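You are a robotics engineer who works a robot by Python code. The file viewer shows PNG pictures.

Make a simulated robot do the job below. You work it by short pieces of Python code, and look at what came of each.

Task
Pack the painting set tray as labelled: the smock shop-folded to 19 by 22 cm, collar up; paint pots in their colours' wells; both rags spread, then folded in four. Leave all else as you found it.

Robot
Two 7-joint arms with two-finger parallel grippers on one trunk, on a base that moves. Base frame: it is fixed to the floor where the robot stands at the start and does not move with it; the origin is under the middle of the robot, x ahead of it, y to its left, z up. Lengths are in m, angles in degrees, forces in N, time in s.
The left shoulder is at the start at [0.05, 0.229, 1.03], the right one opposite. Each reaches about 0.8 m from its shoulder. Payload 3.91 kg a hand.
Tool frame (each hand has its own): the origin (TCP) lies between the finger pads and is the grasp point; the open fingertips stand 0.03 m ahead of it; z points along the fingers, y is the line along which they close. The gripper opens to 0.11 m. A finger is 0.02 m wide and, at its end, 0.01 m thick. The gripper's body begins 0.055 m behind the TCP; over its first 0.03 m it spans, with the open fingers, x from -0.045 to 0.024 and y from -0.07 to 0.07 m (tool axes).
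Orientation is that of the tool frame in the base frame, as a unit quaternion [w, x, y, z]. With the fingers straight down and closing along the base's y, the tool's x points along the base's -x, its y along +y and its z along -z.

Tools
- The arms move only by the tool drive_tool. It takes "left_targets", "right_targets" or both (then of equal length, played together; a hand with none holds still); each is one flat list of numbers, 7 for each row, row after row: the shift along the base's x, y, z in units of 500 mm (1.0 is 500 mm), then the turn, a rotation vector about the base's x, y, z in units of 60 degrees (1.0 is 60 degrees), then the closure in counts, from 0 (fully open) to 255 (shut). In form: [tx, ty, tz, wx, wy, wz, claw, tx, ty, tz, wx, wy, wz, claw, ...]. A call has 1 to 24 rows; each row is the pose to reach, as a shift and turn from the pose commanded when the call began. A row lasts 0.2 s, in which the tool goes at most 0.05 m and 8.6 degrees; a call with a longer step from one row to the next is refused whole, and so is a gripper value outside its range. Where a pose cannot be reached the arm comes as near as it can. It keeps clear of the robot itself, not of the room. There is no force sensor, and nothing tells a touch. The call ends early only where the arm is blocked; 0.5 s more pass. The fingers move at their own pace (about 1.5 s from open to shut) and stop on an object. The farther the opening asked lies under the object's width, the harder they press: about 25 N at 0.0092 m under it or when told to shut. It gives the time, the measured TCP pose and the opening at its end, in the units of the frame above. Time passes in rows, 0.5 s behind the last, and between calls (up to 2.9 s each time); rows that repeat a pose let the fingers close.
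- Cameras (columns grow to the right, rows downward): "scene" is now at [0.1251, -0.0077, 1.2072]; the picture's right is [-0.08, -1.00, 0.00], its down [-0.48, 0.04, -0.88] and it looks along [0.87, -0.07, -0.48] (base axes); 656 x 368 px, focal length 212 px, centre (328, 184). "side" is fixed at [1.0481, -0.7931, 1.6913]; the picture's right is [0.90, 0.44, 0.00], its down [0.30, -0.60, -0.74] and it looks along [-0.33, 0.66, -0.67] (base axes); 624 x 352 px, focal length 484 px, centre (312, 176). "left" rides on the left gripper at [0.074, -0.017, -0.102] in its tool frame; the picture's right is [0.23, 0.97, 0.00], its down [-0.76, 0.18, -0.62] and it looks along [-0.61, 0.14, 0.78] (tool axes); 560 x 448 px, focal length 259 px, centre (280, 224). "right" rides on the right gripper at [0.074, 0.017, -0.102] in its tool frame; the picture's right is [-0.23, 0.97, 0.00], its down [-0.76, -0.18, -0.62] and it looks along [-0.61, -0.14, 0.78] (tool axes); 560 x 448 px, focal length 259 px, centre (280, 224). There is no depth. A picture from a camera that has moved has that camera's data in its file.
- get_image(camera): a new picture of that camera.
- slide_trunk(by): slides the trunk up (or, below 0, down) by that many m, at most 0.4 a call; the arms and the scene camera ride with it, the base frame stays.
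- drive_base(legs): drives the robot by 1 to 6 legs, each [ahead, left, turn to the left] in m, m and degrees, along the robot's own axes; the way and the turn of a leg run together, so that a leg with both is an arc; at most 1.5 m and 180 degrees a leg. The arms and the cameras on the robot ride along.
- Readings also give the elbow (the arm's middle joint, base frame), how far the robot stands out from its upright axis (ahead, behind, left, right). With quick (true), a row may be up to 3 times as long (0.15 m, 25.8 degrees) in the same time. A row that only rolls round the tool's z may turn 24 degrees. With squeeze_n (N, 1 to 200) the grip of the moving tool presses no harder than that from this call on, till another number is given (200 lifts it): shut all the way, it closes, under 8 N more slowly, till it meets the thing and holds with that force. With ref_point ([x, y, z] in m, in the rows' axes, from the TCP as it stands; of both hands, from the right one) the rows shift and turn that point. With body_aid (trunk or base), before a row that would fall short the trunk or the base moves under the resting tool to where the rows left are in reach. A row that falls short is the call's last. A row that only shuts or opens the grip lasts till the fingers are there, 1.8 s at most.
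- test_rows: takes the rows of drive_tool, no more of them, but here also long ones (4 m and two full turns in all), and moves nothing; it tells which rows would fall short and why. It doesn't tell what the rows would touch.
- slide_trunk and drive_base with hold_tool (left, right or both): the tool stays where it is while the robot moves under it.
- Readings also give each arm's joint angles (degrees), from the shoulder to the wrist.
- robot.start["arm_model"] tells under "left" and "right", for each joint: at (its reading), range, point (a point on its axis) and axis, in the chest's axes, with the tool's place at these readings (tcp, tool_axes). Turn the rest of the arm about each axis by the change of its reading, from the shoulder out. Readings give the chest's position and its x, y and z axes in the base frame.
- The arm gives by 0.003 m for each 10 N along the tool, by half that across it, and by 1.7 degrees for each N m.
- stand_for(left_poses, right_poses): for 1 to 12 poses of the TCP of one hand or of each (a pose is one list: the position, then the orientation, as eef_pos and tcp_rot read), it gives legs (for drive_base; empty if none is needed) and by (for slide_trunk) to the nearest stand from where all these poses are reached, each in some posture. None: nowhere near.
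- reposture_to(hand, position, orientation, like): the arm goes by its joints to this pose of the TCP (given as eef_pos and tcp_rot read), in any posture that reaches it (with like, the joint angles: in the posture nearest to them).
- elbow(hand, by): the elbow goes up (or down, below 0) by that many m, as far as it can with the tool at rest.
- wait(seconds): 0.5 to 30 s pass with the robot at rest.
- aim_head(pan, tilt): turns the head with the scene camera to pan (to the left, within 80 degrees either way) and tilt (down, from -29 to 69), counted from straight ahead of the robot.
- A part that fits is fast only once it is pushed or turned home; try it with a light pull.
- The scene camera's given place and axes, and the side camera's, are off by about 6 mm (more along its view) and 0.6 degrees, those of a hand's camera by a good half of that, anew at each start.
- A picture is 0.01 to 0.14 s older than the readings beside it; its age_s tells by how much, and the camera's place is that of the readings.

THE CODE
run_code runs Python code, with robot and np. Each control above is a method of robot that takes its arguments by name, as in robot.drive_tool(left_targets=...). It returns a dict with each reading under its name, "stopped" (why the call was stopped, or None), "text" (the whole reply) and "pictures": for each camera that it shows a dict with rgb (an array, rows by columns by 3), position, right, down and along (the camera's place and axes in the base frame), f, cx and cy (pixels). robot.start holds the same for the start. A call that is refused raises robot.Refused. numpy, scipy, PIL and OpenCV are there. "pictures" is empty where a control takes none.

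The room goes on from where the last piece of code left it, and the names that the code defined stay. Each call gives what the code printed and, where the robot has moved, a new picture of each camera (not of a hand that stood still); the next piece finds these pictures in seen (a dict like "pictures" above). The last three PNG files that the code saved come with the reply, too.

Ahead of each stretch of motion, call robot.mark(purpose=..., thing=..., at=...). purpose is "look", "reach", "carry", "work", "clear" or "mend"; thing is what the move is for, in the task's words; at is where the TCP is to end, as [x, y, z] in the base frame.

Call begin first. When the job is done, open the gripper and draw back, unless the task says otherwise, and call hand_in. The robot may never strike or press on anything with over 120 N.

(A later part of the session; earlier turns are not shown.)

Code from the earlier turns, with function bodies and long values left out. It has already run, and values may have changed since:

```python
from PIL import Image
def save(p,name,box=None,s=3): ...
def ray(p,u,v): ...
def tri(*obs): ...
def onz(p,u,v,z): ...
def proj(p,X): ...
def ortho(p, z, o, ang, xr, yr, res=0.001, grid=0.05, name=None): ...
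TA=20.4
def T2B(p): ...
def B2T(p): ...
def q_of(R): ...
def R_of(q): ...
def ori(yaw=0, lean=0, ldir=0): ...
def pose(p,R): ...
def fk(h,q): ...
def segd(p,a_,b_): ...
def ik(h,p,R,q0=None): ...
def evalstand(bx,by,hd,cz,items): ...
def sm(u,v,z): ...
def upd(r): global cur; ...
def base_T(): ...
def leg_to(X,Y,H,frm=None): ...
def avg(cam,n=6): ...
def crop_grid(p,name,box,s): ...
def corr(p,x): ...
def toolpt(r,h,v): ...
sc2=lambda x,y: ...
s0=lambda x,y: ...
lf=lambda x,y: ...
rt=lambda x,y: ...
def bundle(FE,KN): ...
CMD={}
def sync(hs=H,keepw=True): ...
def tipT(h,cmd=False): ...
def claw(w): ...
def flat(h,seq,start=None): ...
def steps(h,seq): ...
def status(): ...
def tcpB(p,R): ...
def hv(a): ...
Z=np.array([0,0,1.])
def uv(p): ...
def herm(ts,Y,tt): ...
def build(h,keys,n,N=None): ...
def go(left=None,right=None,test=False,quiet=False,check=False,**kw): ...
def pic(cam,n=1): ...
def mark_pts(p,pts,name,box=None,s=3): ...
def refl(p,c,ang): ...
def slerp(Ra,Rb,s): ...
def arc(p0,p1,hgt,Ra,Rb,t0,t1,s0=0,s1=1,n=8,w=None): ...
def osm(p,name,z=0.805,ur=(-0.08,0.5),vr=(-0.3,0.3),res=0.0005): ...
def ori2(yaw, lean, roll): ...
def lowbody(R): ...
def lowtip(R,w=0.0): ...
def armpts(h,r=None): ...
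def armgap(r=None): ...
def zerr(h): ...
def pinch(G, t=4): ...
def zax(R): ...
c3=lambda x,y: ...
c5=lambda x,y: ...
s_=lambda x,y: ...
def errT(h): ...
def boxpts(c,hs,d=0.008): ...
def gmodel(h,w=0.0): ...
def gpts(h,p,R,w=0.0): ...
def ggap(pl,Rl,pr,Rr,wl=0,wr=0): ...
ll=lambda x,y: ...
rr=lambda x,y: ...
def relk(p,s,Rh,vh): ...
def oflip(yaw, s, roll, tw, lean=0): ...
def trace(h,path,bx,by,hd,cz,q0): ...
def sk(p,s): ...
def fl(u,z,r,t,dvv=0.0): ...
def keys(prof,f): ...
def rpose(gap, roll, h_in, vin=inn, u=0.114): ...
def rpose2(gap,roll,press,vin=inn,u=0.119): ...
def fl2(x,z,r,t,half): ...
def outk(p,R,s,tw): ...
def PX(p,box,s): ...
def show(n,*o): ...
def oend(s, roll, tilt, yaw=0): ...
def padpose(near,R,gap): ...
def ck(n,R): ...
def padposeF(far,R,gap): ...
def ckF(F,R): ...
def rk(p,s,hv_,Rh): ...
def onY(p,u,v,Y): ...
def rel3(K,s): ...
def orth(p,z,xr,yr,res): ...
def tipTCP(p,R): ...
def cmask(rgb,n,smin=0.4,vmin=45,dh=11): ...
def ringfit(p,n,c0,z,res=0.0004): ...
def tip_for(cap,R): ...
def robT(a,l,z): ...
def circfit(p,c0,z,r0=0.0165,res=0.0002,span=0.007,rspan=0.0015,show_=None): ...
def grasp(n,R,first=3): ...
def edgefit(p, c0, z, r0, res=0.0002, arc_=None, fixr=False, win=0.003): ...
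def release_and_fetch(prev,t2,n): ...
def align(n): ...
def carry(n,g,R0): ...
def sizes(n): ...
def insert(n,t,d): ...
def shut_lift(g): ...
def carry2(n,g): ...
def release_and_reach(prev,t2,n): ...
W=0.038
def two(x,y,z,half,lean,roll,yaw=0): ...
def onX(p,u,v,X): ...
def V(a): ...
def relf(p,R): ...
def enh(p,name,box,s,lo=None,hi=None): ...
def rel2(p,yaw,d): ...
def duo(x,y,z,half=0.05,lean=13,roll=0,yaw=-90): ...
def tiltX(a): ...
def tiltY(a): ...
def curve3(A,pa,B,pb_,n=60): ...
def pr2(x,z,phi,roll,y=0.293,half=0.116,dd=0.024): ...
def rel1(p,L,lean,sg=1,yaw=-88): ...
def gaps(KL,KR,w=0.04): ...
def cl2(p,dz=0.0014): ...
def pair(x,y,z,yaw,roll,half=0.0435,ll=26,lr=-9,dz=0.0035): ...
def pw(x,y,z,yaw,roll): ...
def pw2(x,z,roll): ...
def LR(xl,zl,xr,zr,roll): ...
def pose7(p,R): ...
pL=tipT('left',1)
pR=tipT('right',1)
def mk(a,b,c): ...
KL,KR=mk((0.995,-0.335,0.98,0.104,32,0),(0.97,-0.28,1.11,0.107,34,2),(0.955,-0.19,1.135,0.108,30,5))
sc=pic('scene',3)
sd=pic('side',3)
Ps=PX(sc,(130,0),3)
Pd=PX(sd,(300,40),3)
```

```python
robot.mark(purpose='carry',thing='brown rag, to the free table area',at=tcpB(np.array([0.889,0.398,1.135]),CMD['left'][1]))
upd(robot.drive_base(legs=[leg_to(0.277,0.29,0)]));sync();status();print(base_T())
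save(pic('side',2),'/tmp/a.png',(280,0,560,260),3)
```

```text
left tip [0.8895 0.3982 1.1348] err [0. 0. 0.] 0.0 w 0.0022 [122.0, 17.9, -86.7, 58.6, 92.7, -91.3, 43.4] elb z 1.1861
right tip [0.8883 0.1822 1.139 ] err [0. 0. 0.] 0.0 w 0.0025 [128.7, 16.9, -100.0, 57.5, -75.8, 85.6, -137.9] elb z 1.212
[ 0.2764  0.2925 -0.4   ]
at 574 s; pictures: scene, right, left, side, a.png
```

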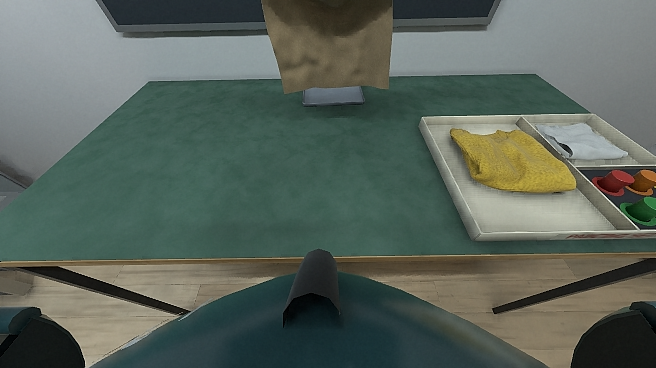

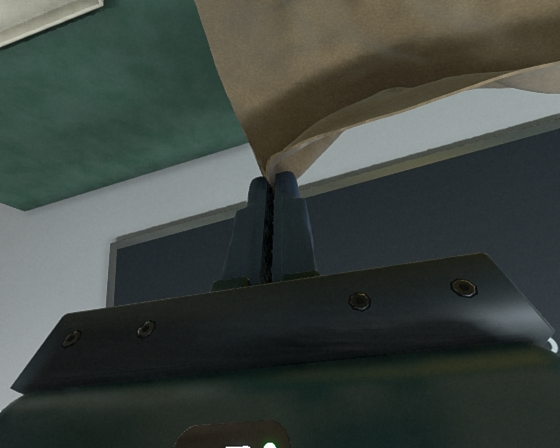

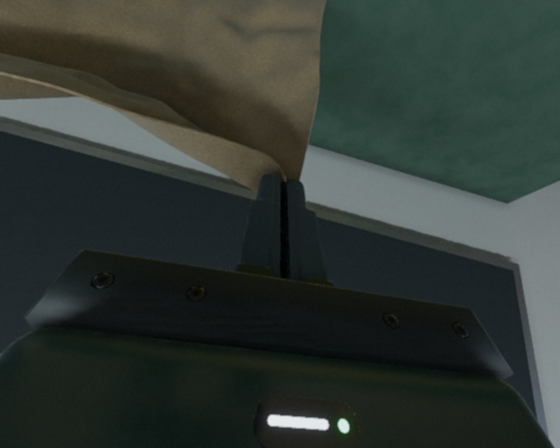

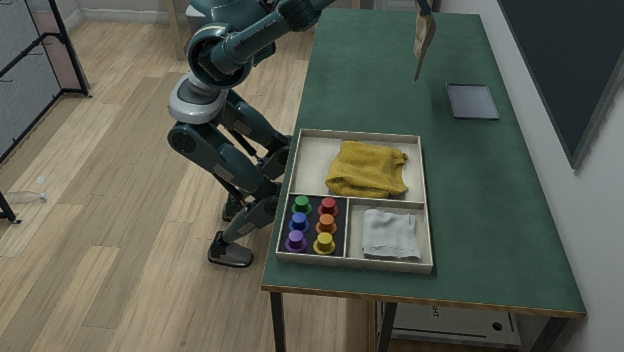

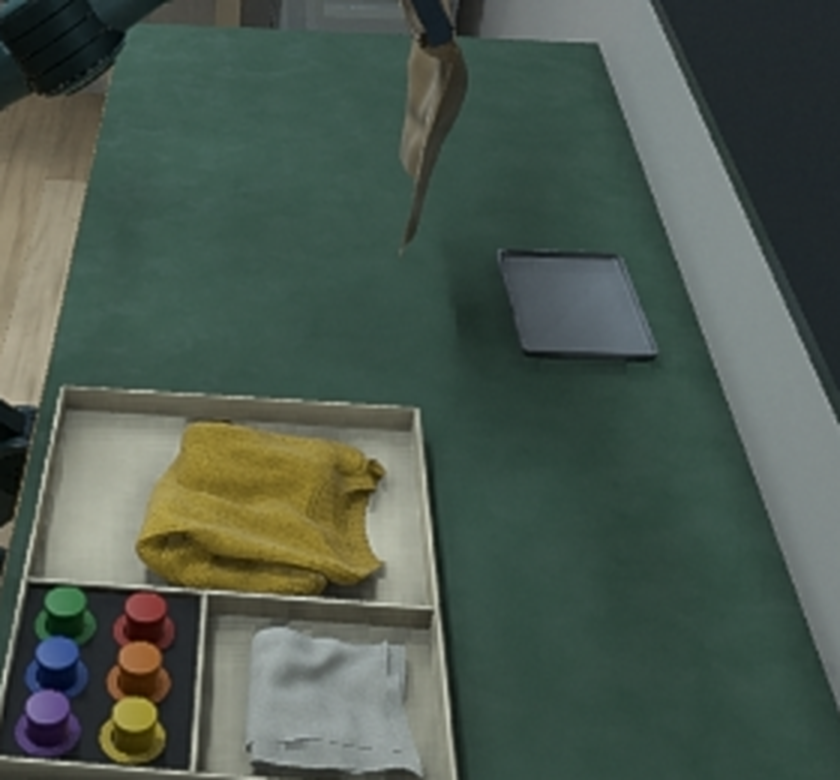

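```python
y0=0.29
prof=[(3,0.905,y0,1.05,0.109,28,6),(4.5,0.895,y0,1.022,0.110,27,7),(6,0.86,y0,1.003,0.110,26,8),(7.5,0.815,y0,0.972,0.110,24,9),(9.5,0.76,y0,0.925,0.110,21,10),(12,0.70,y0,0.868,0.110,17,12),(14,0.655,y0,0.826,0.110,13,14),(15.5,0.632,y0,0.809,0.110,11,14)]
KL,KR=keys(prof,two)
robot.mark(purpose='work',thing='brown rag, spread it flat',at=tcpB(KL[-1][1],KL[-1][2]))
go(KL,KR,check=True)
sc=pic('scene',2);sd=pic('side',2)
ortho(sc,0.801,(0,0),TA,(0.55,0.95),(0.09,0.49),0.0005,0.05,'/tmp/a.png');save(sd,'/tmp/b.png',(280,0,480,160),5)
```

```text
rows 16
left tip [0.6321 0.4009 0.8093] err [0.     0.0009 0.0002] 0.2 w 0.0022 [96.0, 50.9, -97.7, 135.1, 80.4, -70.3, 87.6] elb z 1.0442
right tip [0.6319 0.1807 0.8127] err [-0.0001  0.0007 -0.0003] 0.2 w 0.0025 [112.5, 48.0, -114.5, 134.8, -95.0, 59.7, -92.0] elb z 1.101
at 578 s; pictures: scene, right, left, side, a.png, b.png
```

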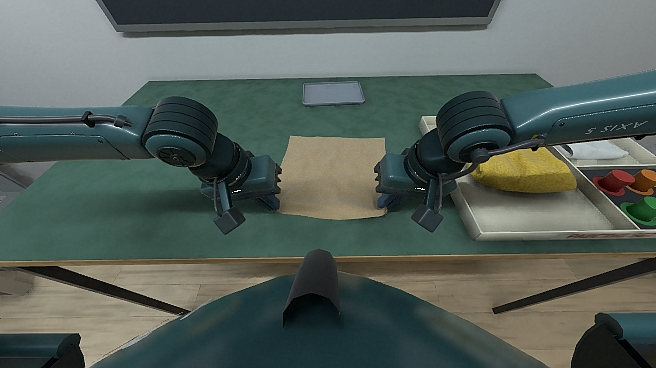

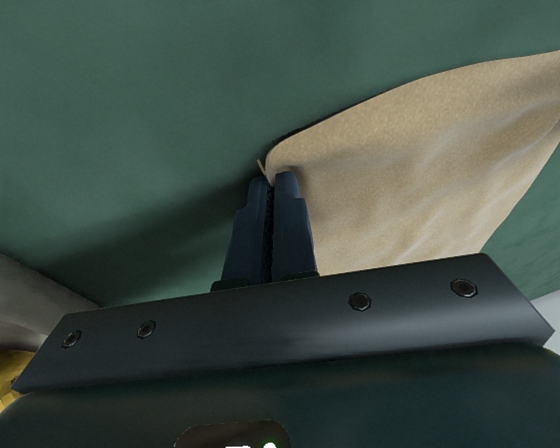

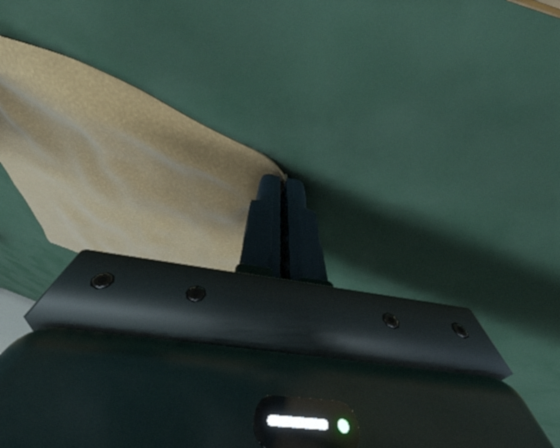

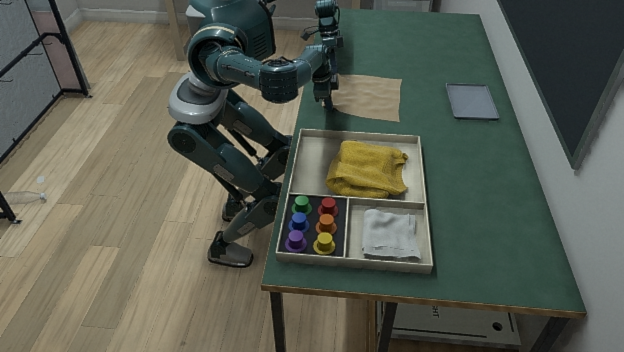

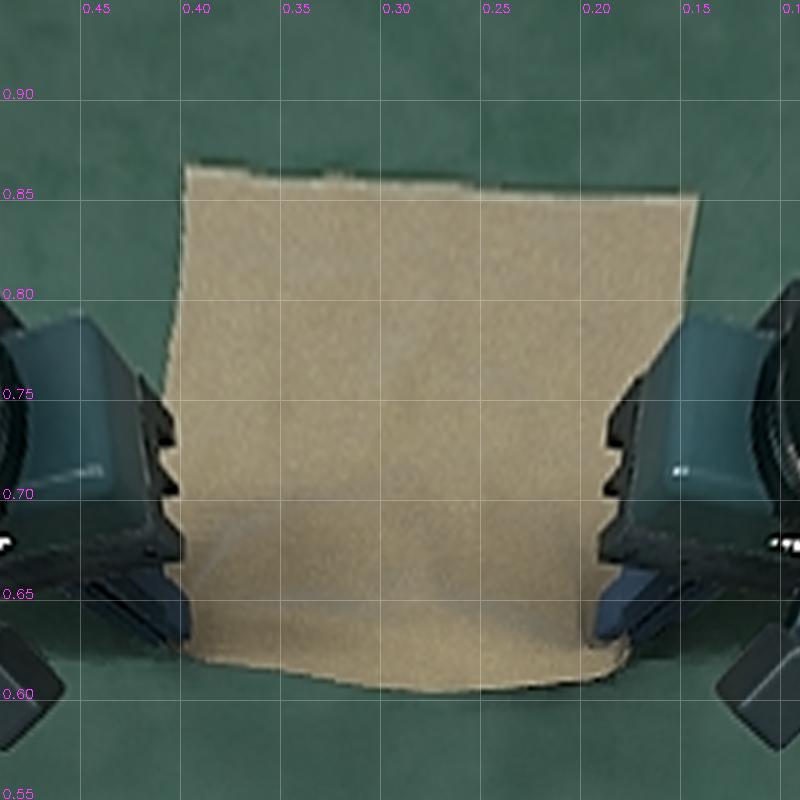

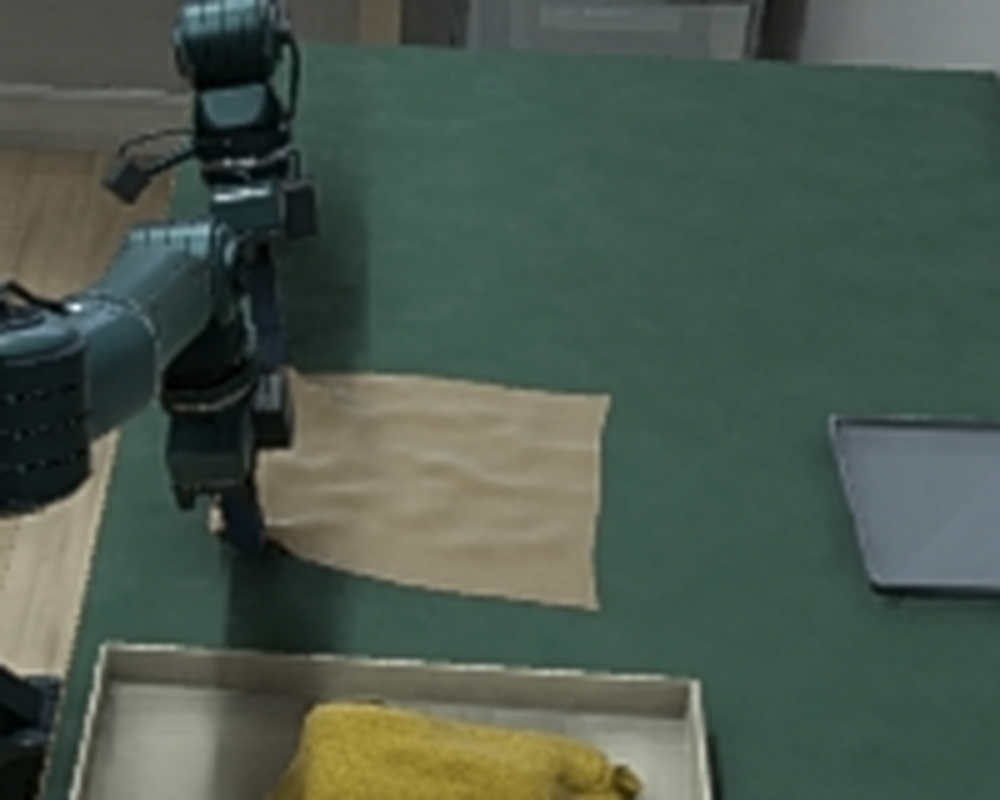

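```python
pL=np.array([0.630,0.403,0.8055]);pR=np.array([0.630,0.177,0.8100])
KL=rel1(pL,0.014,10,1,0);KR=rel1(pR,0.018,10,-1,0)
KL+=[(7,KL[-1][1]+np.array([0.004,0.004,0.035]),ori2(-12,8,0),0.03),(16,np.array([0.635,0.415,0.865]),ori2(-85,0,0),W)]
KR+=[(7,KR[-1][1]+np.array([0.004,-0.004,0.035]),ori2(-12,8,0),0.03),(16,np.array([0.635,0.165,0.869]),ori2(-85,0,0),W)]
go(KL,KR,test=True)
print(gaps(KL,KR))
```

```text
rows 20 every row is in reach
[(0.23, 0.14), (0.24, 0.146), (0.252, 0.15), (0.27, 0.156), (0.284, 0.161), (0.29, 0.16), (0.292, 0.154), (0.291, 0.144), (0.287, 0.137), (0.283, 0.121), (0.277, 0.1), (0.271, 0.092), (0.264, 0.098), (0.259, 0.104), (0.254, 0.105), (0.25, 0.104)]
None
at 578 s; pictures: scene, side
```

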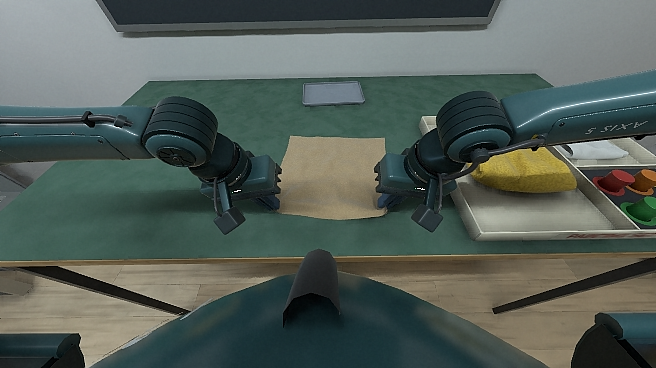

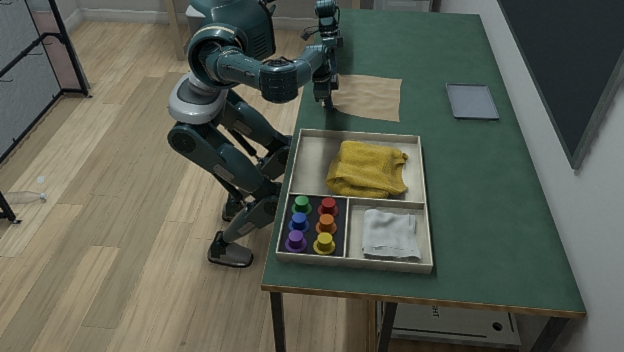

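```python
KL=rel1(pL,0.014,10,1,0);KR=rel1(pR,0.018,10,-1,0)
KL+=[(7,KL[-1][1]+np.array([0.002,0.002,0.035]),ori2(-12,8,0),0.03),(16,np.array([0.625,0.41,0.86]),ori2(-90,2,0),W)]
KR+=[(7,KR[-1][1]+np.array([0.002,-0.002,0.035]),ori2(-12,8,0),0.03),(16,np.array([0.625,0.18,0.864]),ori2(-90,-2,0),W)]
gaps(KL,KR)
robot.mark(purpose='clear',thing='brown rag, spread',at=tcpB(KL[-1][1],KL[-1][2]))
go(KL,KR,check=True)
sc=pic('scene',2);sd=pic('side',2);pl=pic('left',2);pr=pic('right',2)
ortho(sc,0.801,(0,0),TA,(0.55,0.95),(0.09,0.49),0.0005,0.05,'/tmp/a.png')
a=ortho(pl,0.7995,(0,0),TA,(0.55,0.9),(0.1,0.47),0.0006,0.05);b=ortho(pr,0.804,(0,0),TA,(0.55,0.9),(0.1,0.47),0.0006,0.05)
Image.fromarray(np.hstack([a,b])).save('/tmp/b.png');save(sd,'/tmp/c.png',(280,0,480,160),5)
```

```text
[(0.23, 0.14), (0.24, 0.146), (0.252, 0.15), (0.27, 0.157), (0.284, 0.161), (0.287, 0.157), (0.288, 0.15), (0.286, 0.14), (0.282, 0.133), (0.275, 0.114), (0.267, 0.093), (0.258, 0.088), (0.249, 0.096), (0.241, 0.099), (0.235, 0.097), (0.23, 0.094)]
rows 21
left tip [0.625  0.4102 0.8605] err [-0.      0.0003  0.0005] 0.2 w 0.0375 [102.4, 42.1, -92.0, 124.6, 101.5, -88.0, -7.3] elb z 1.0761
right tip [0.6247 0.1806 0.8642] err [-0.0003  0.0007  0.0002] 0.2 w 0.0377 [123.9, 36.3, -114.6, 123.7, -68.3, 71.4, -11.9] elb z 1.163
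at 583 s; pictures: scene, right, left, side, a.png, b.png, c.png
```

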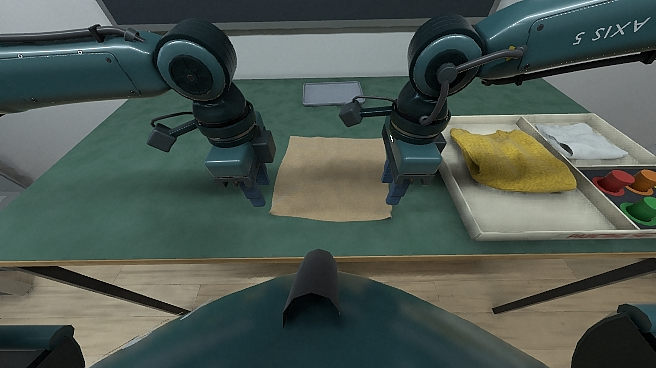

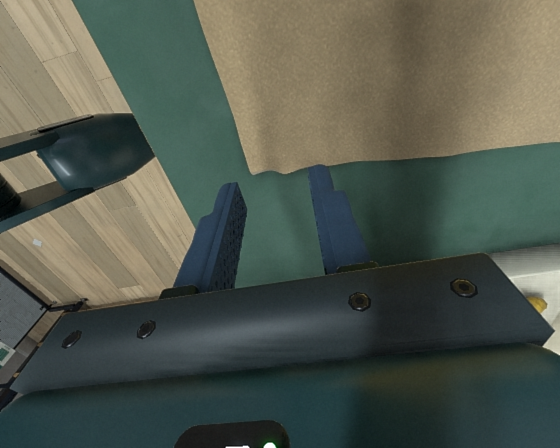

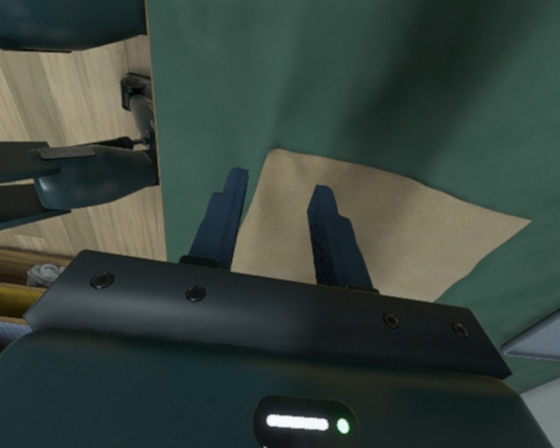

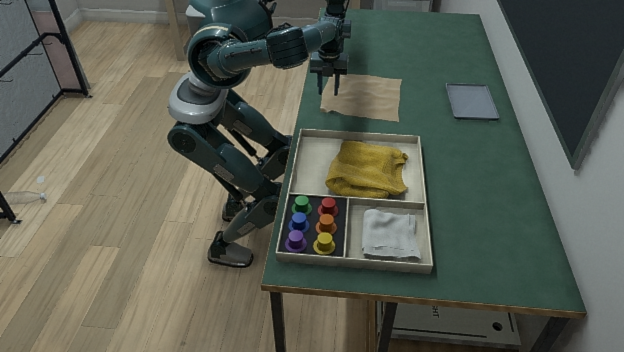

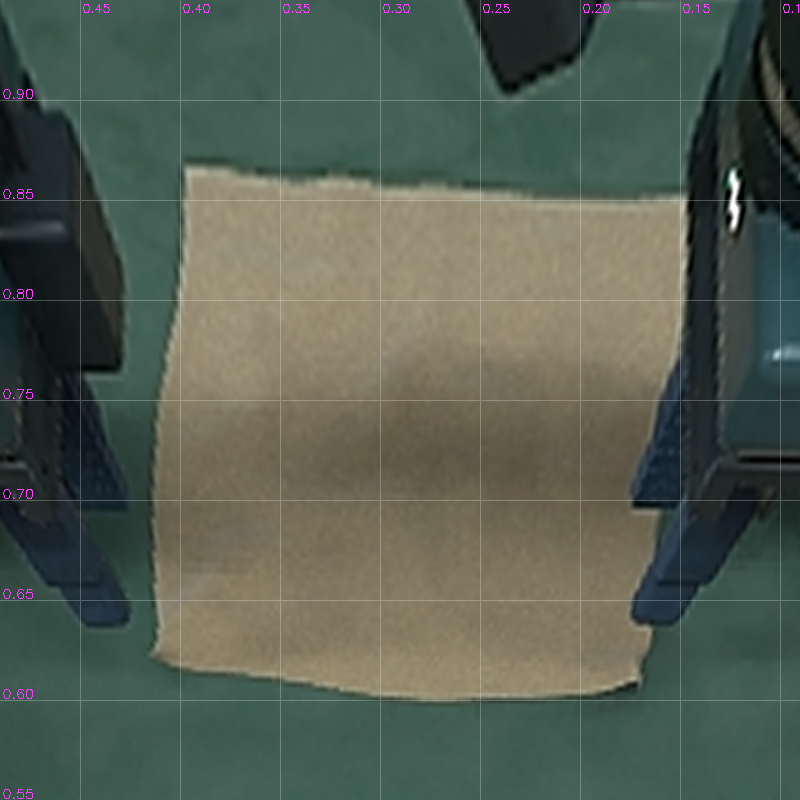

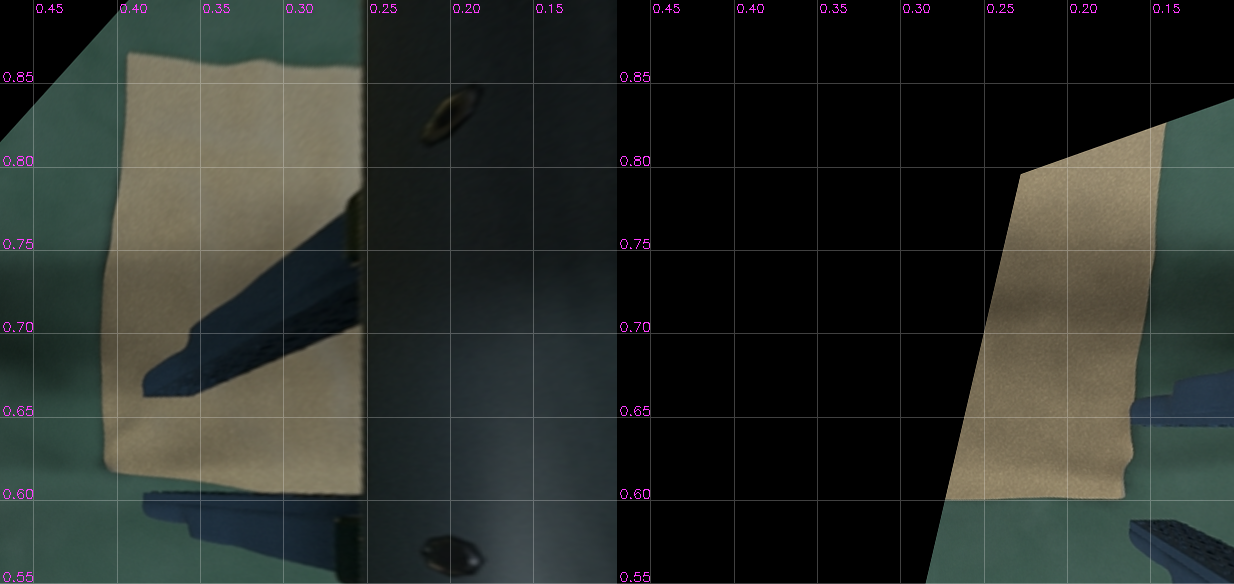

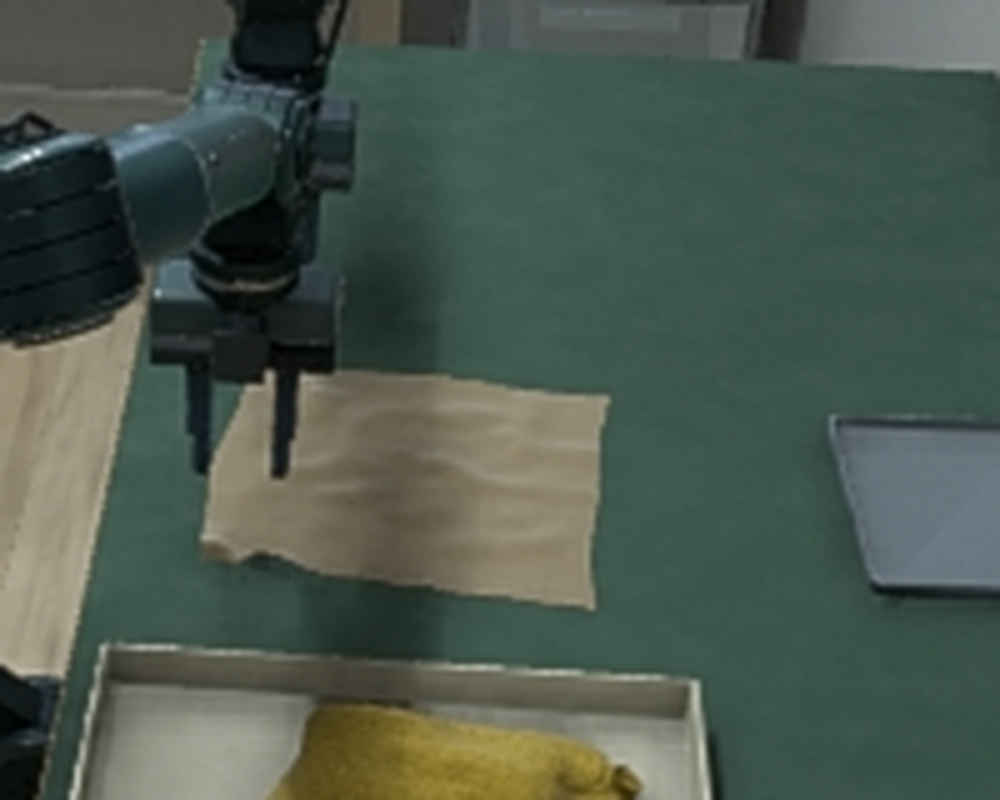

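```python
pr=pic('right',4);sd=pic('side',4);sc=pic('scene',4)
enh(pr,'/tmp/a.png',(200,100,380,220),6);enh(sd,'/tmp/b.png',(305,90,365,130),16);enh(sc,'/tmp/c.png',(350,190,410,235),14)
```

```text
at 583 s; pictures: a.png, b.png, c.png
```

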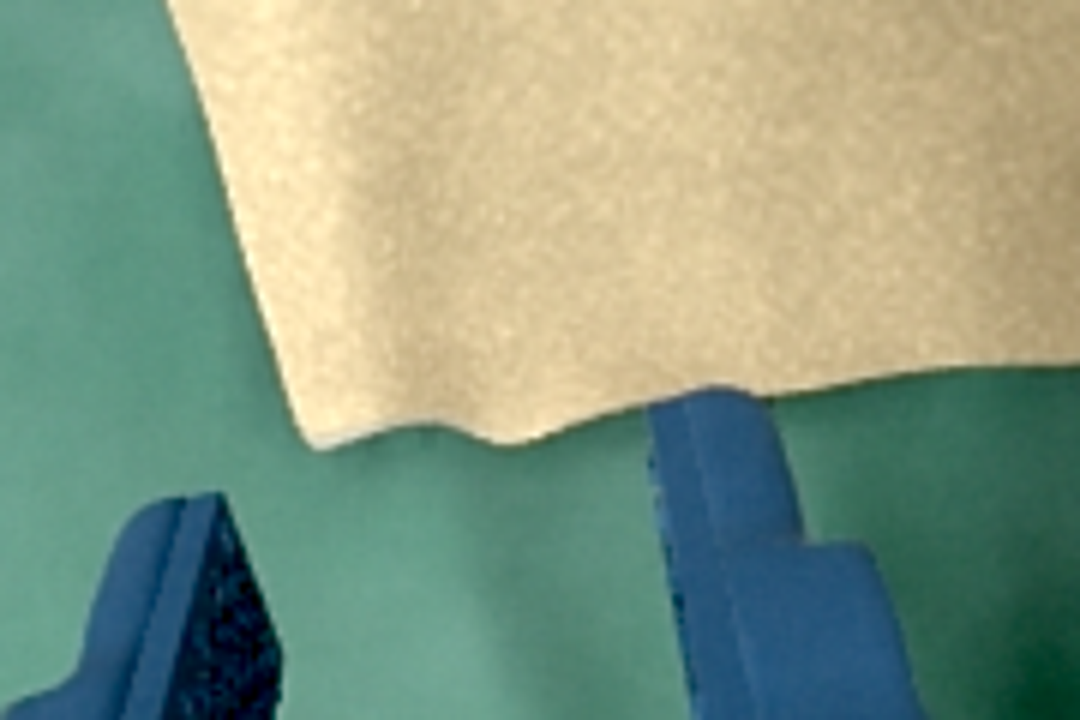

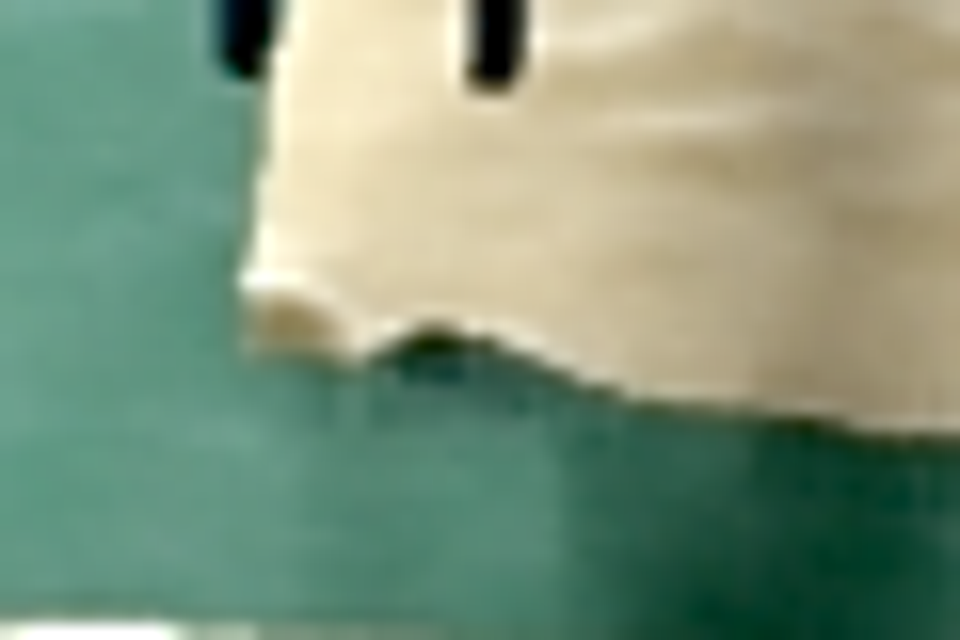

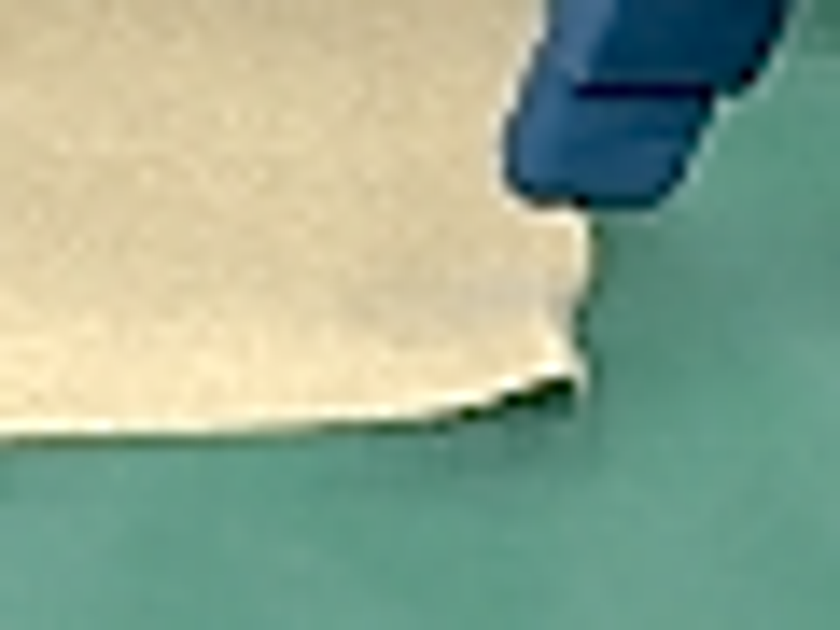

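```python
gl=np.array([0.6195,0.391,0.7985]);gr=np.array([0.6050,0.186,0.8030])
Rl=ori2(-95,2,0);Rr=ori2(-92,-2,0)
KL=[(3,gl+Z*0.012,Rl,W),(5,gl,Rl,W)];KR=[(3,gr+Z*0.012,Rr,W),(5,gr,Rr,W)]
gaps(KL,KR)
robot.mark(purpose='reach',thing='brown rag, near edge',at=tcpB(gl,Rl))
go(KL,KR,check=True)
save(pic('left',2),'/tmp/a.png',(140,80,420,300),3);save(pic('right',2),'/tmp/b.png',(140,80,420,300),3)
```

```text
[(0.221, 0.085), (0.211, 0.073), (0.206, 0.068), (0.206, 0.068), (0.206, 0.068)]
rows 5
left tip [0.6194 0.3911 0.8002] err [-0.0002  0.      0.0017] 0.2 w 0.0375 [95.2, 38.0, -96.5, 125.1, 91.7, -83.1, -7.9] elb z 1.0461
right tip [0.6045 0.1865 0.8038] err [-0.0006  0.0006  0.0008] 0.2 w 0.0377 [117.9, 33.7, -119.3, 128.6, -79.0, 64.3, -1.7] elb z 1.1421
at 585 s; pictures: scene, right, left, side, a.png, b.png
```

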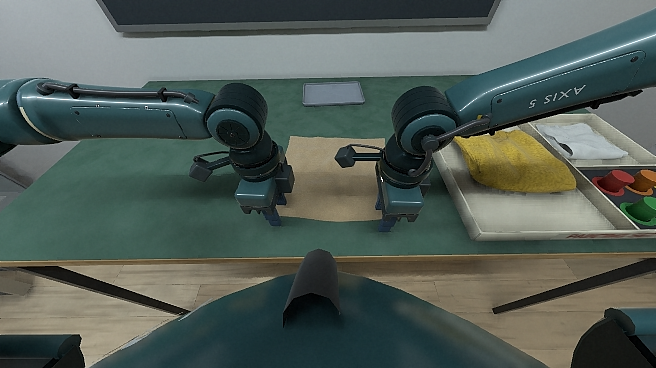

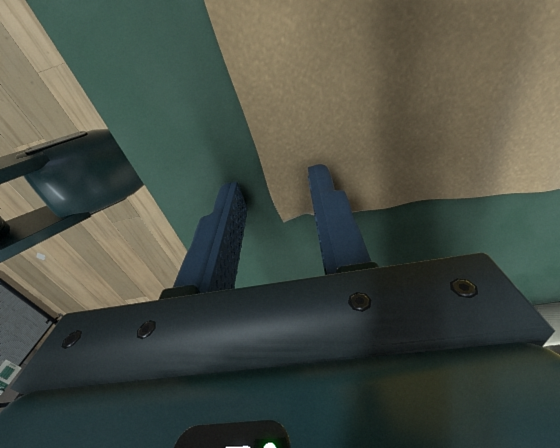

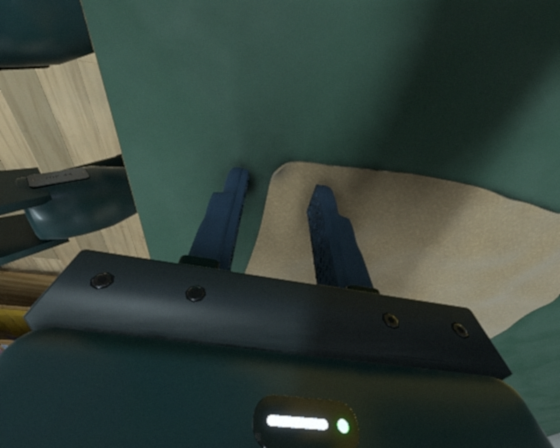

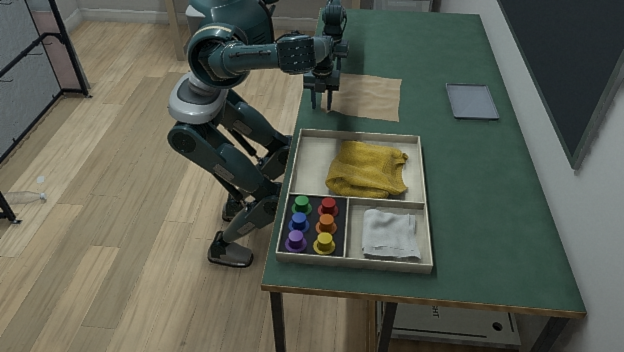

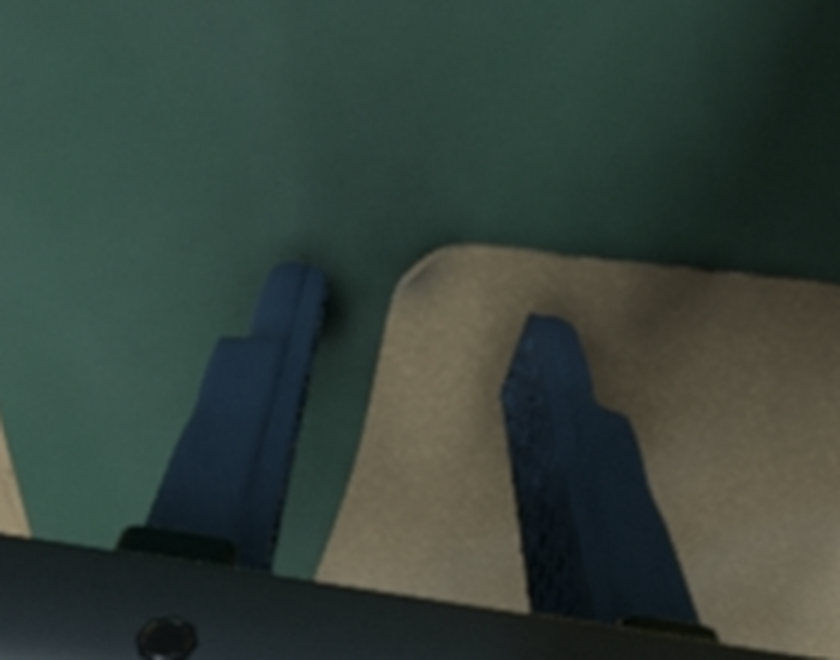

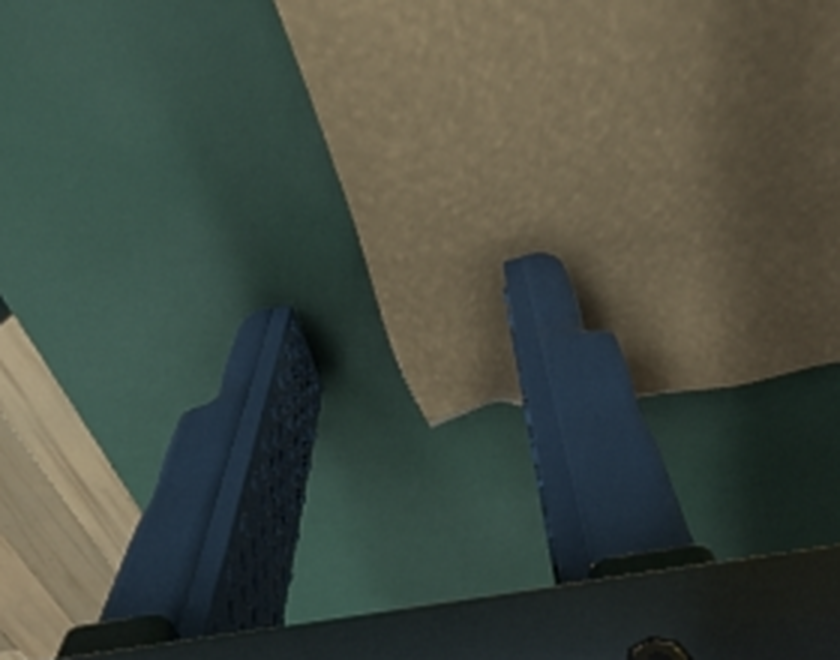

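```python
def shv(yaw,d): a=np.radians(yaw+90);return np.array([np.cos(a),np.sin(a),0])*d
def cl(p,sh,dz): return [(1,p+sh/3-Z*dz*0.6,None,W*0.8),(4,p+sh-Z*dz,None,0.0),(5,None,None,0.0)]
robot.mark(purpose='reach',thing='brown rag, pinch near edge',at=tcpB(gl+shv(-95,0.0175),Rl))
r=go(cl(gl,shv(-95,0.0175),0.0003),cl(gr,shv(-92,0.0175),0.0013))
save(pic('left',2),'/tmp/a.png',(140,80,420,300),3);save(pic('right',2),'/tmp/b.png',(140,80,420,300),3)
```

```text
rows 5
left tip [0.6357 0.3892 0.8001] err [-0.0013 -0.0004  0.0019] 0.2 w 0.0027 [95.0, 37.2, -96.5, 121.6, 91.8, -83.2, -10.7] elb z 1.0449
right tip [0.6212 0.1856 0.804 ] err [-0.0013  0.0003  0.0023] 0.4 w 0.0022 [117.8, 33.1, -120.0, 125.1, -77.7, 64.3, -5.2] elb z 1.142
at 586 s; pictures: scene, right, left, side, a.png, b.png
```

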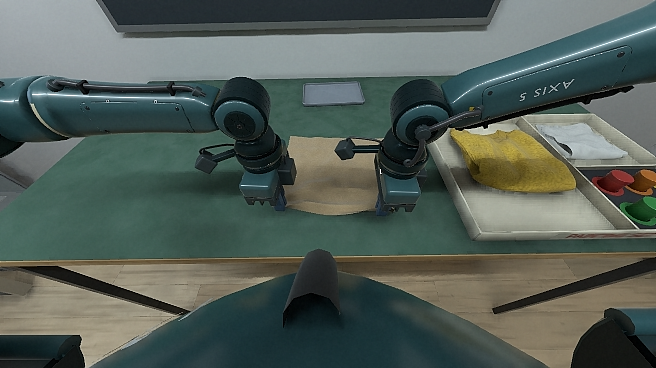

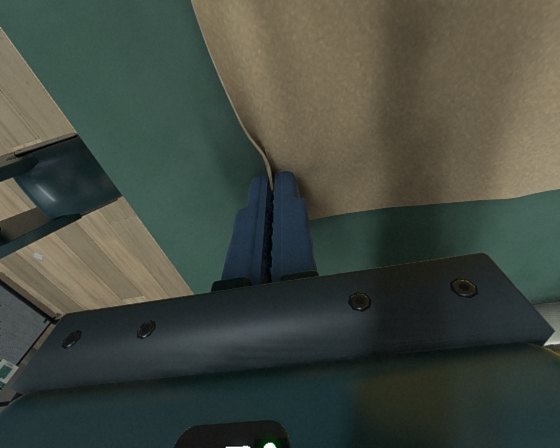

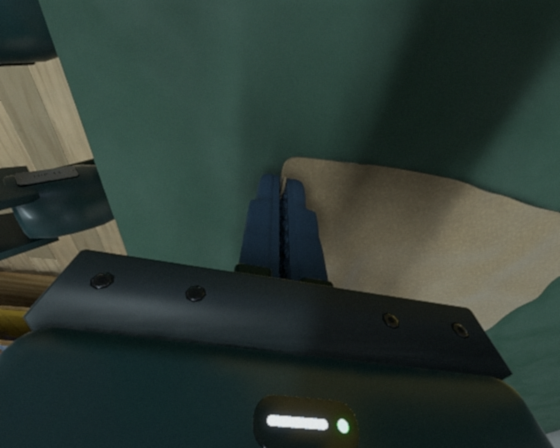

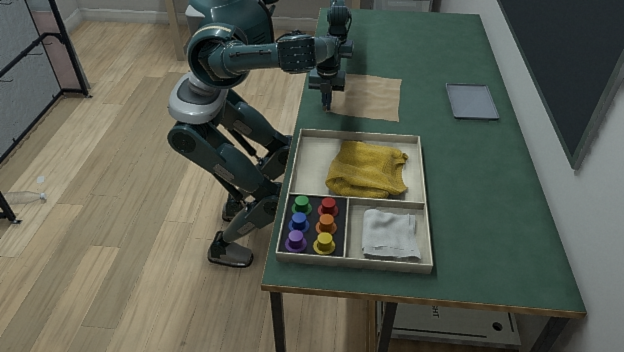

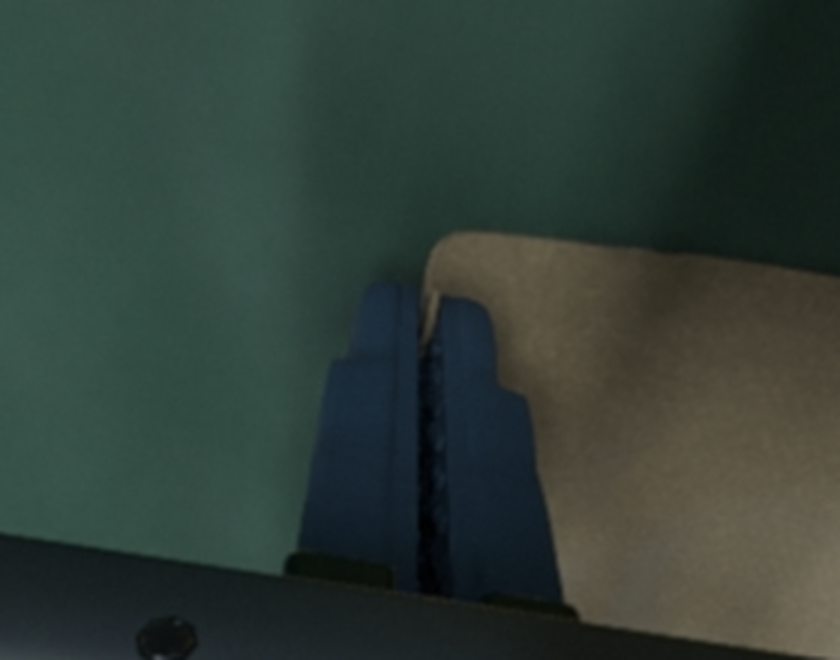

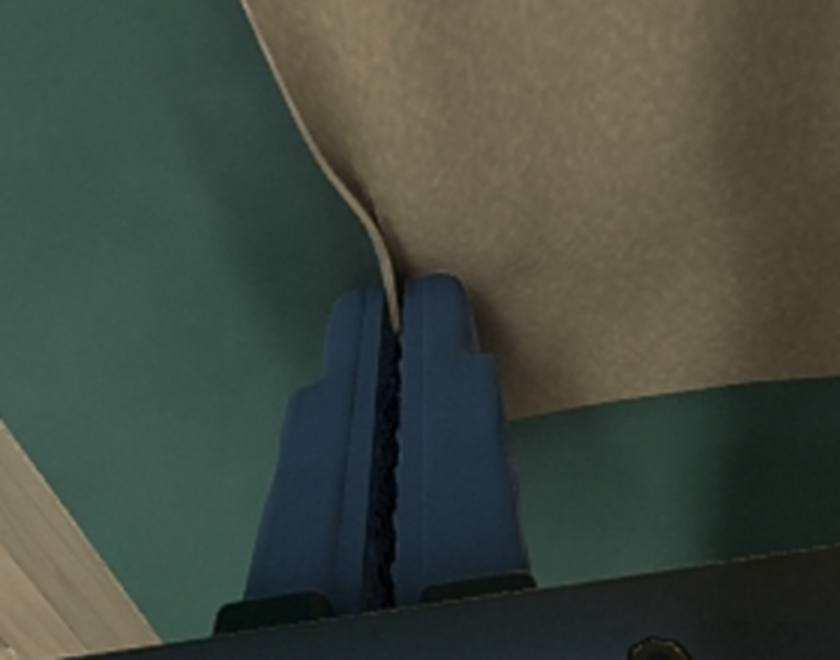

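```python
p0l=tipT('left',1)+Z*0.002;p0r=tipT('right',1)+Z*0.002
p1l=np.array([0.846,0.373,0.811]);p1r=np.array([0.829,0.1645,0.8155])
R1l=ori2(-94,2,-15);R1r=ori2(-94,-2,-15)
KL=arc(p0l,p1l,0.08,Rl,R1l,0,14,n=14,w=0.0);KR=arc(p0r,p1r,0.08,Rr,R1r,0,14,n=14,w=0.0)
robot.mark(purpose='work',thing='brown rag, first fold',at=tcpB(p1l,R1l))
go(KL,KR,check=True)
sc=pic('scene',2);sd=pic('side',2);pl=pic('left',2);pr=pic('right',2)
ortho(sc,0.806,(0,0),TA,(0.6,0.95),(0.09,0.49),0.0005,0.05,'/tmp/a.png')
a=ortho(pl,0.803,(0,0),TA,(0.65,0.92),(0.25,0.47),0.0004,0.05);b=ortho(pr,0.8075,(0,0),TA,(0.65,0.92),(0.1,0.32),0.0004,0.05)
Image.fromarray(np.hstack([a,b])).save('/tmp/b.png');save(sd,'/tmp/c.png',(310,40,450,140),7)
```

```text
rows 14
left tip [0.8451 0.373  0.8118] err [-0.0008  0.0002  0.0007] 0.4 w 0.0027 [91.1, 3.9, -94.0, 36.1, 103.3, -100.8, -60.5] elb z 1.0301
right tip [0.8288 0.1652 0.8156] err [-0.0002  0.0007  0.0001] 0.1 w 0.002 [100.3, 14.1, -113.2, 52.0, -58.5, 91.1, -52.9] elb z 1.0711
at 589 s; pictures: scene, right, left, side, a.png, b.png, c.png
```

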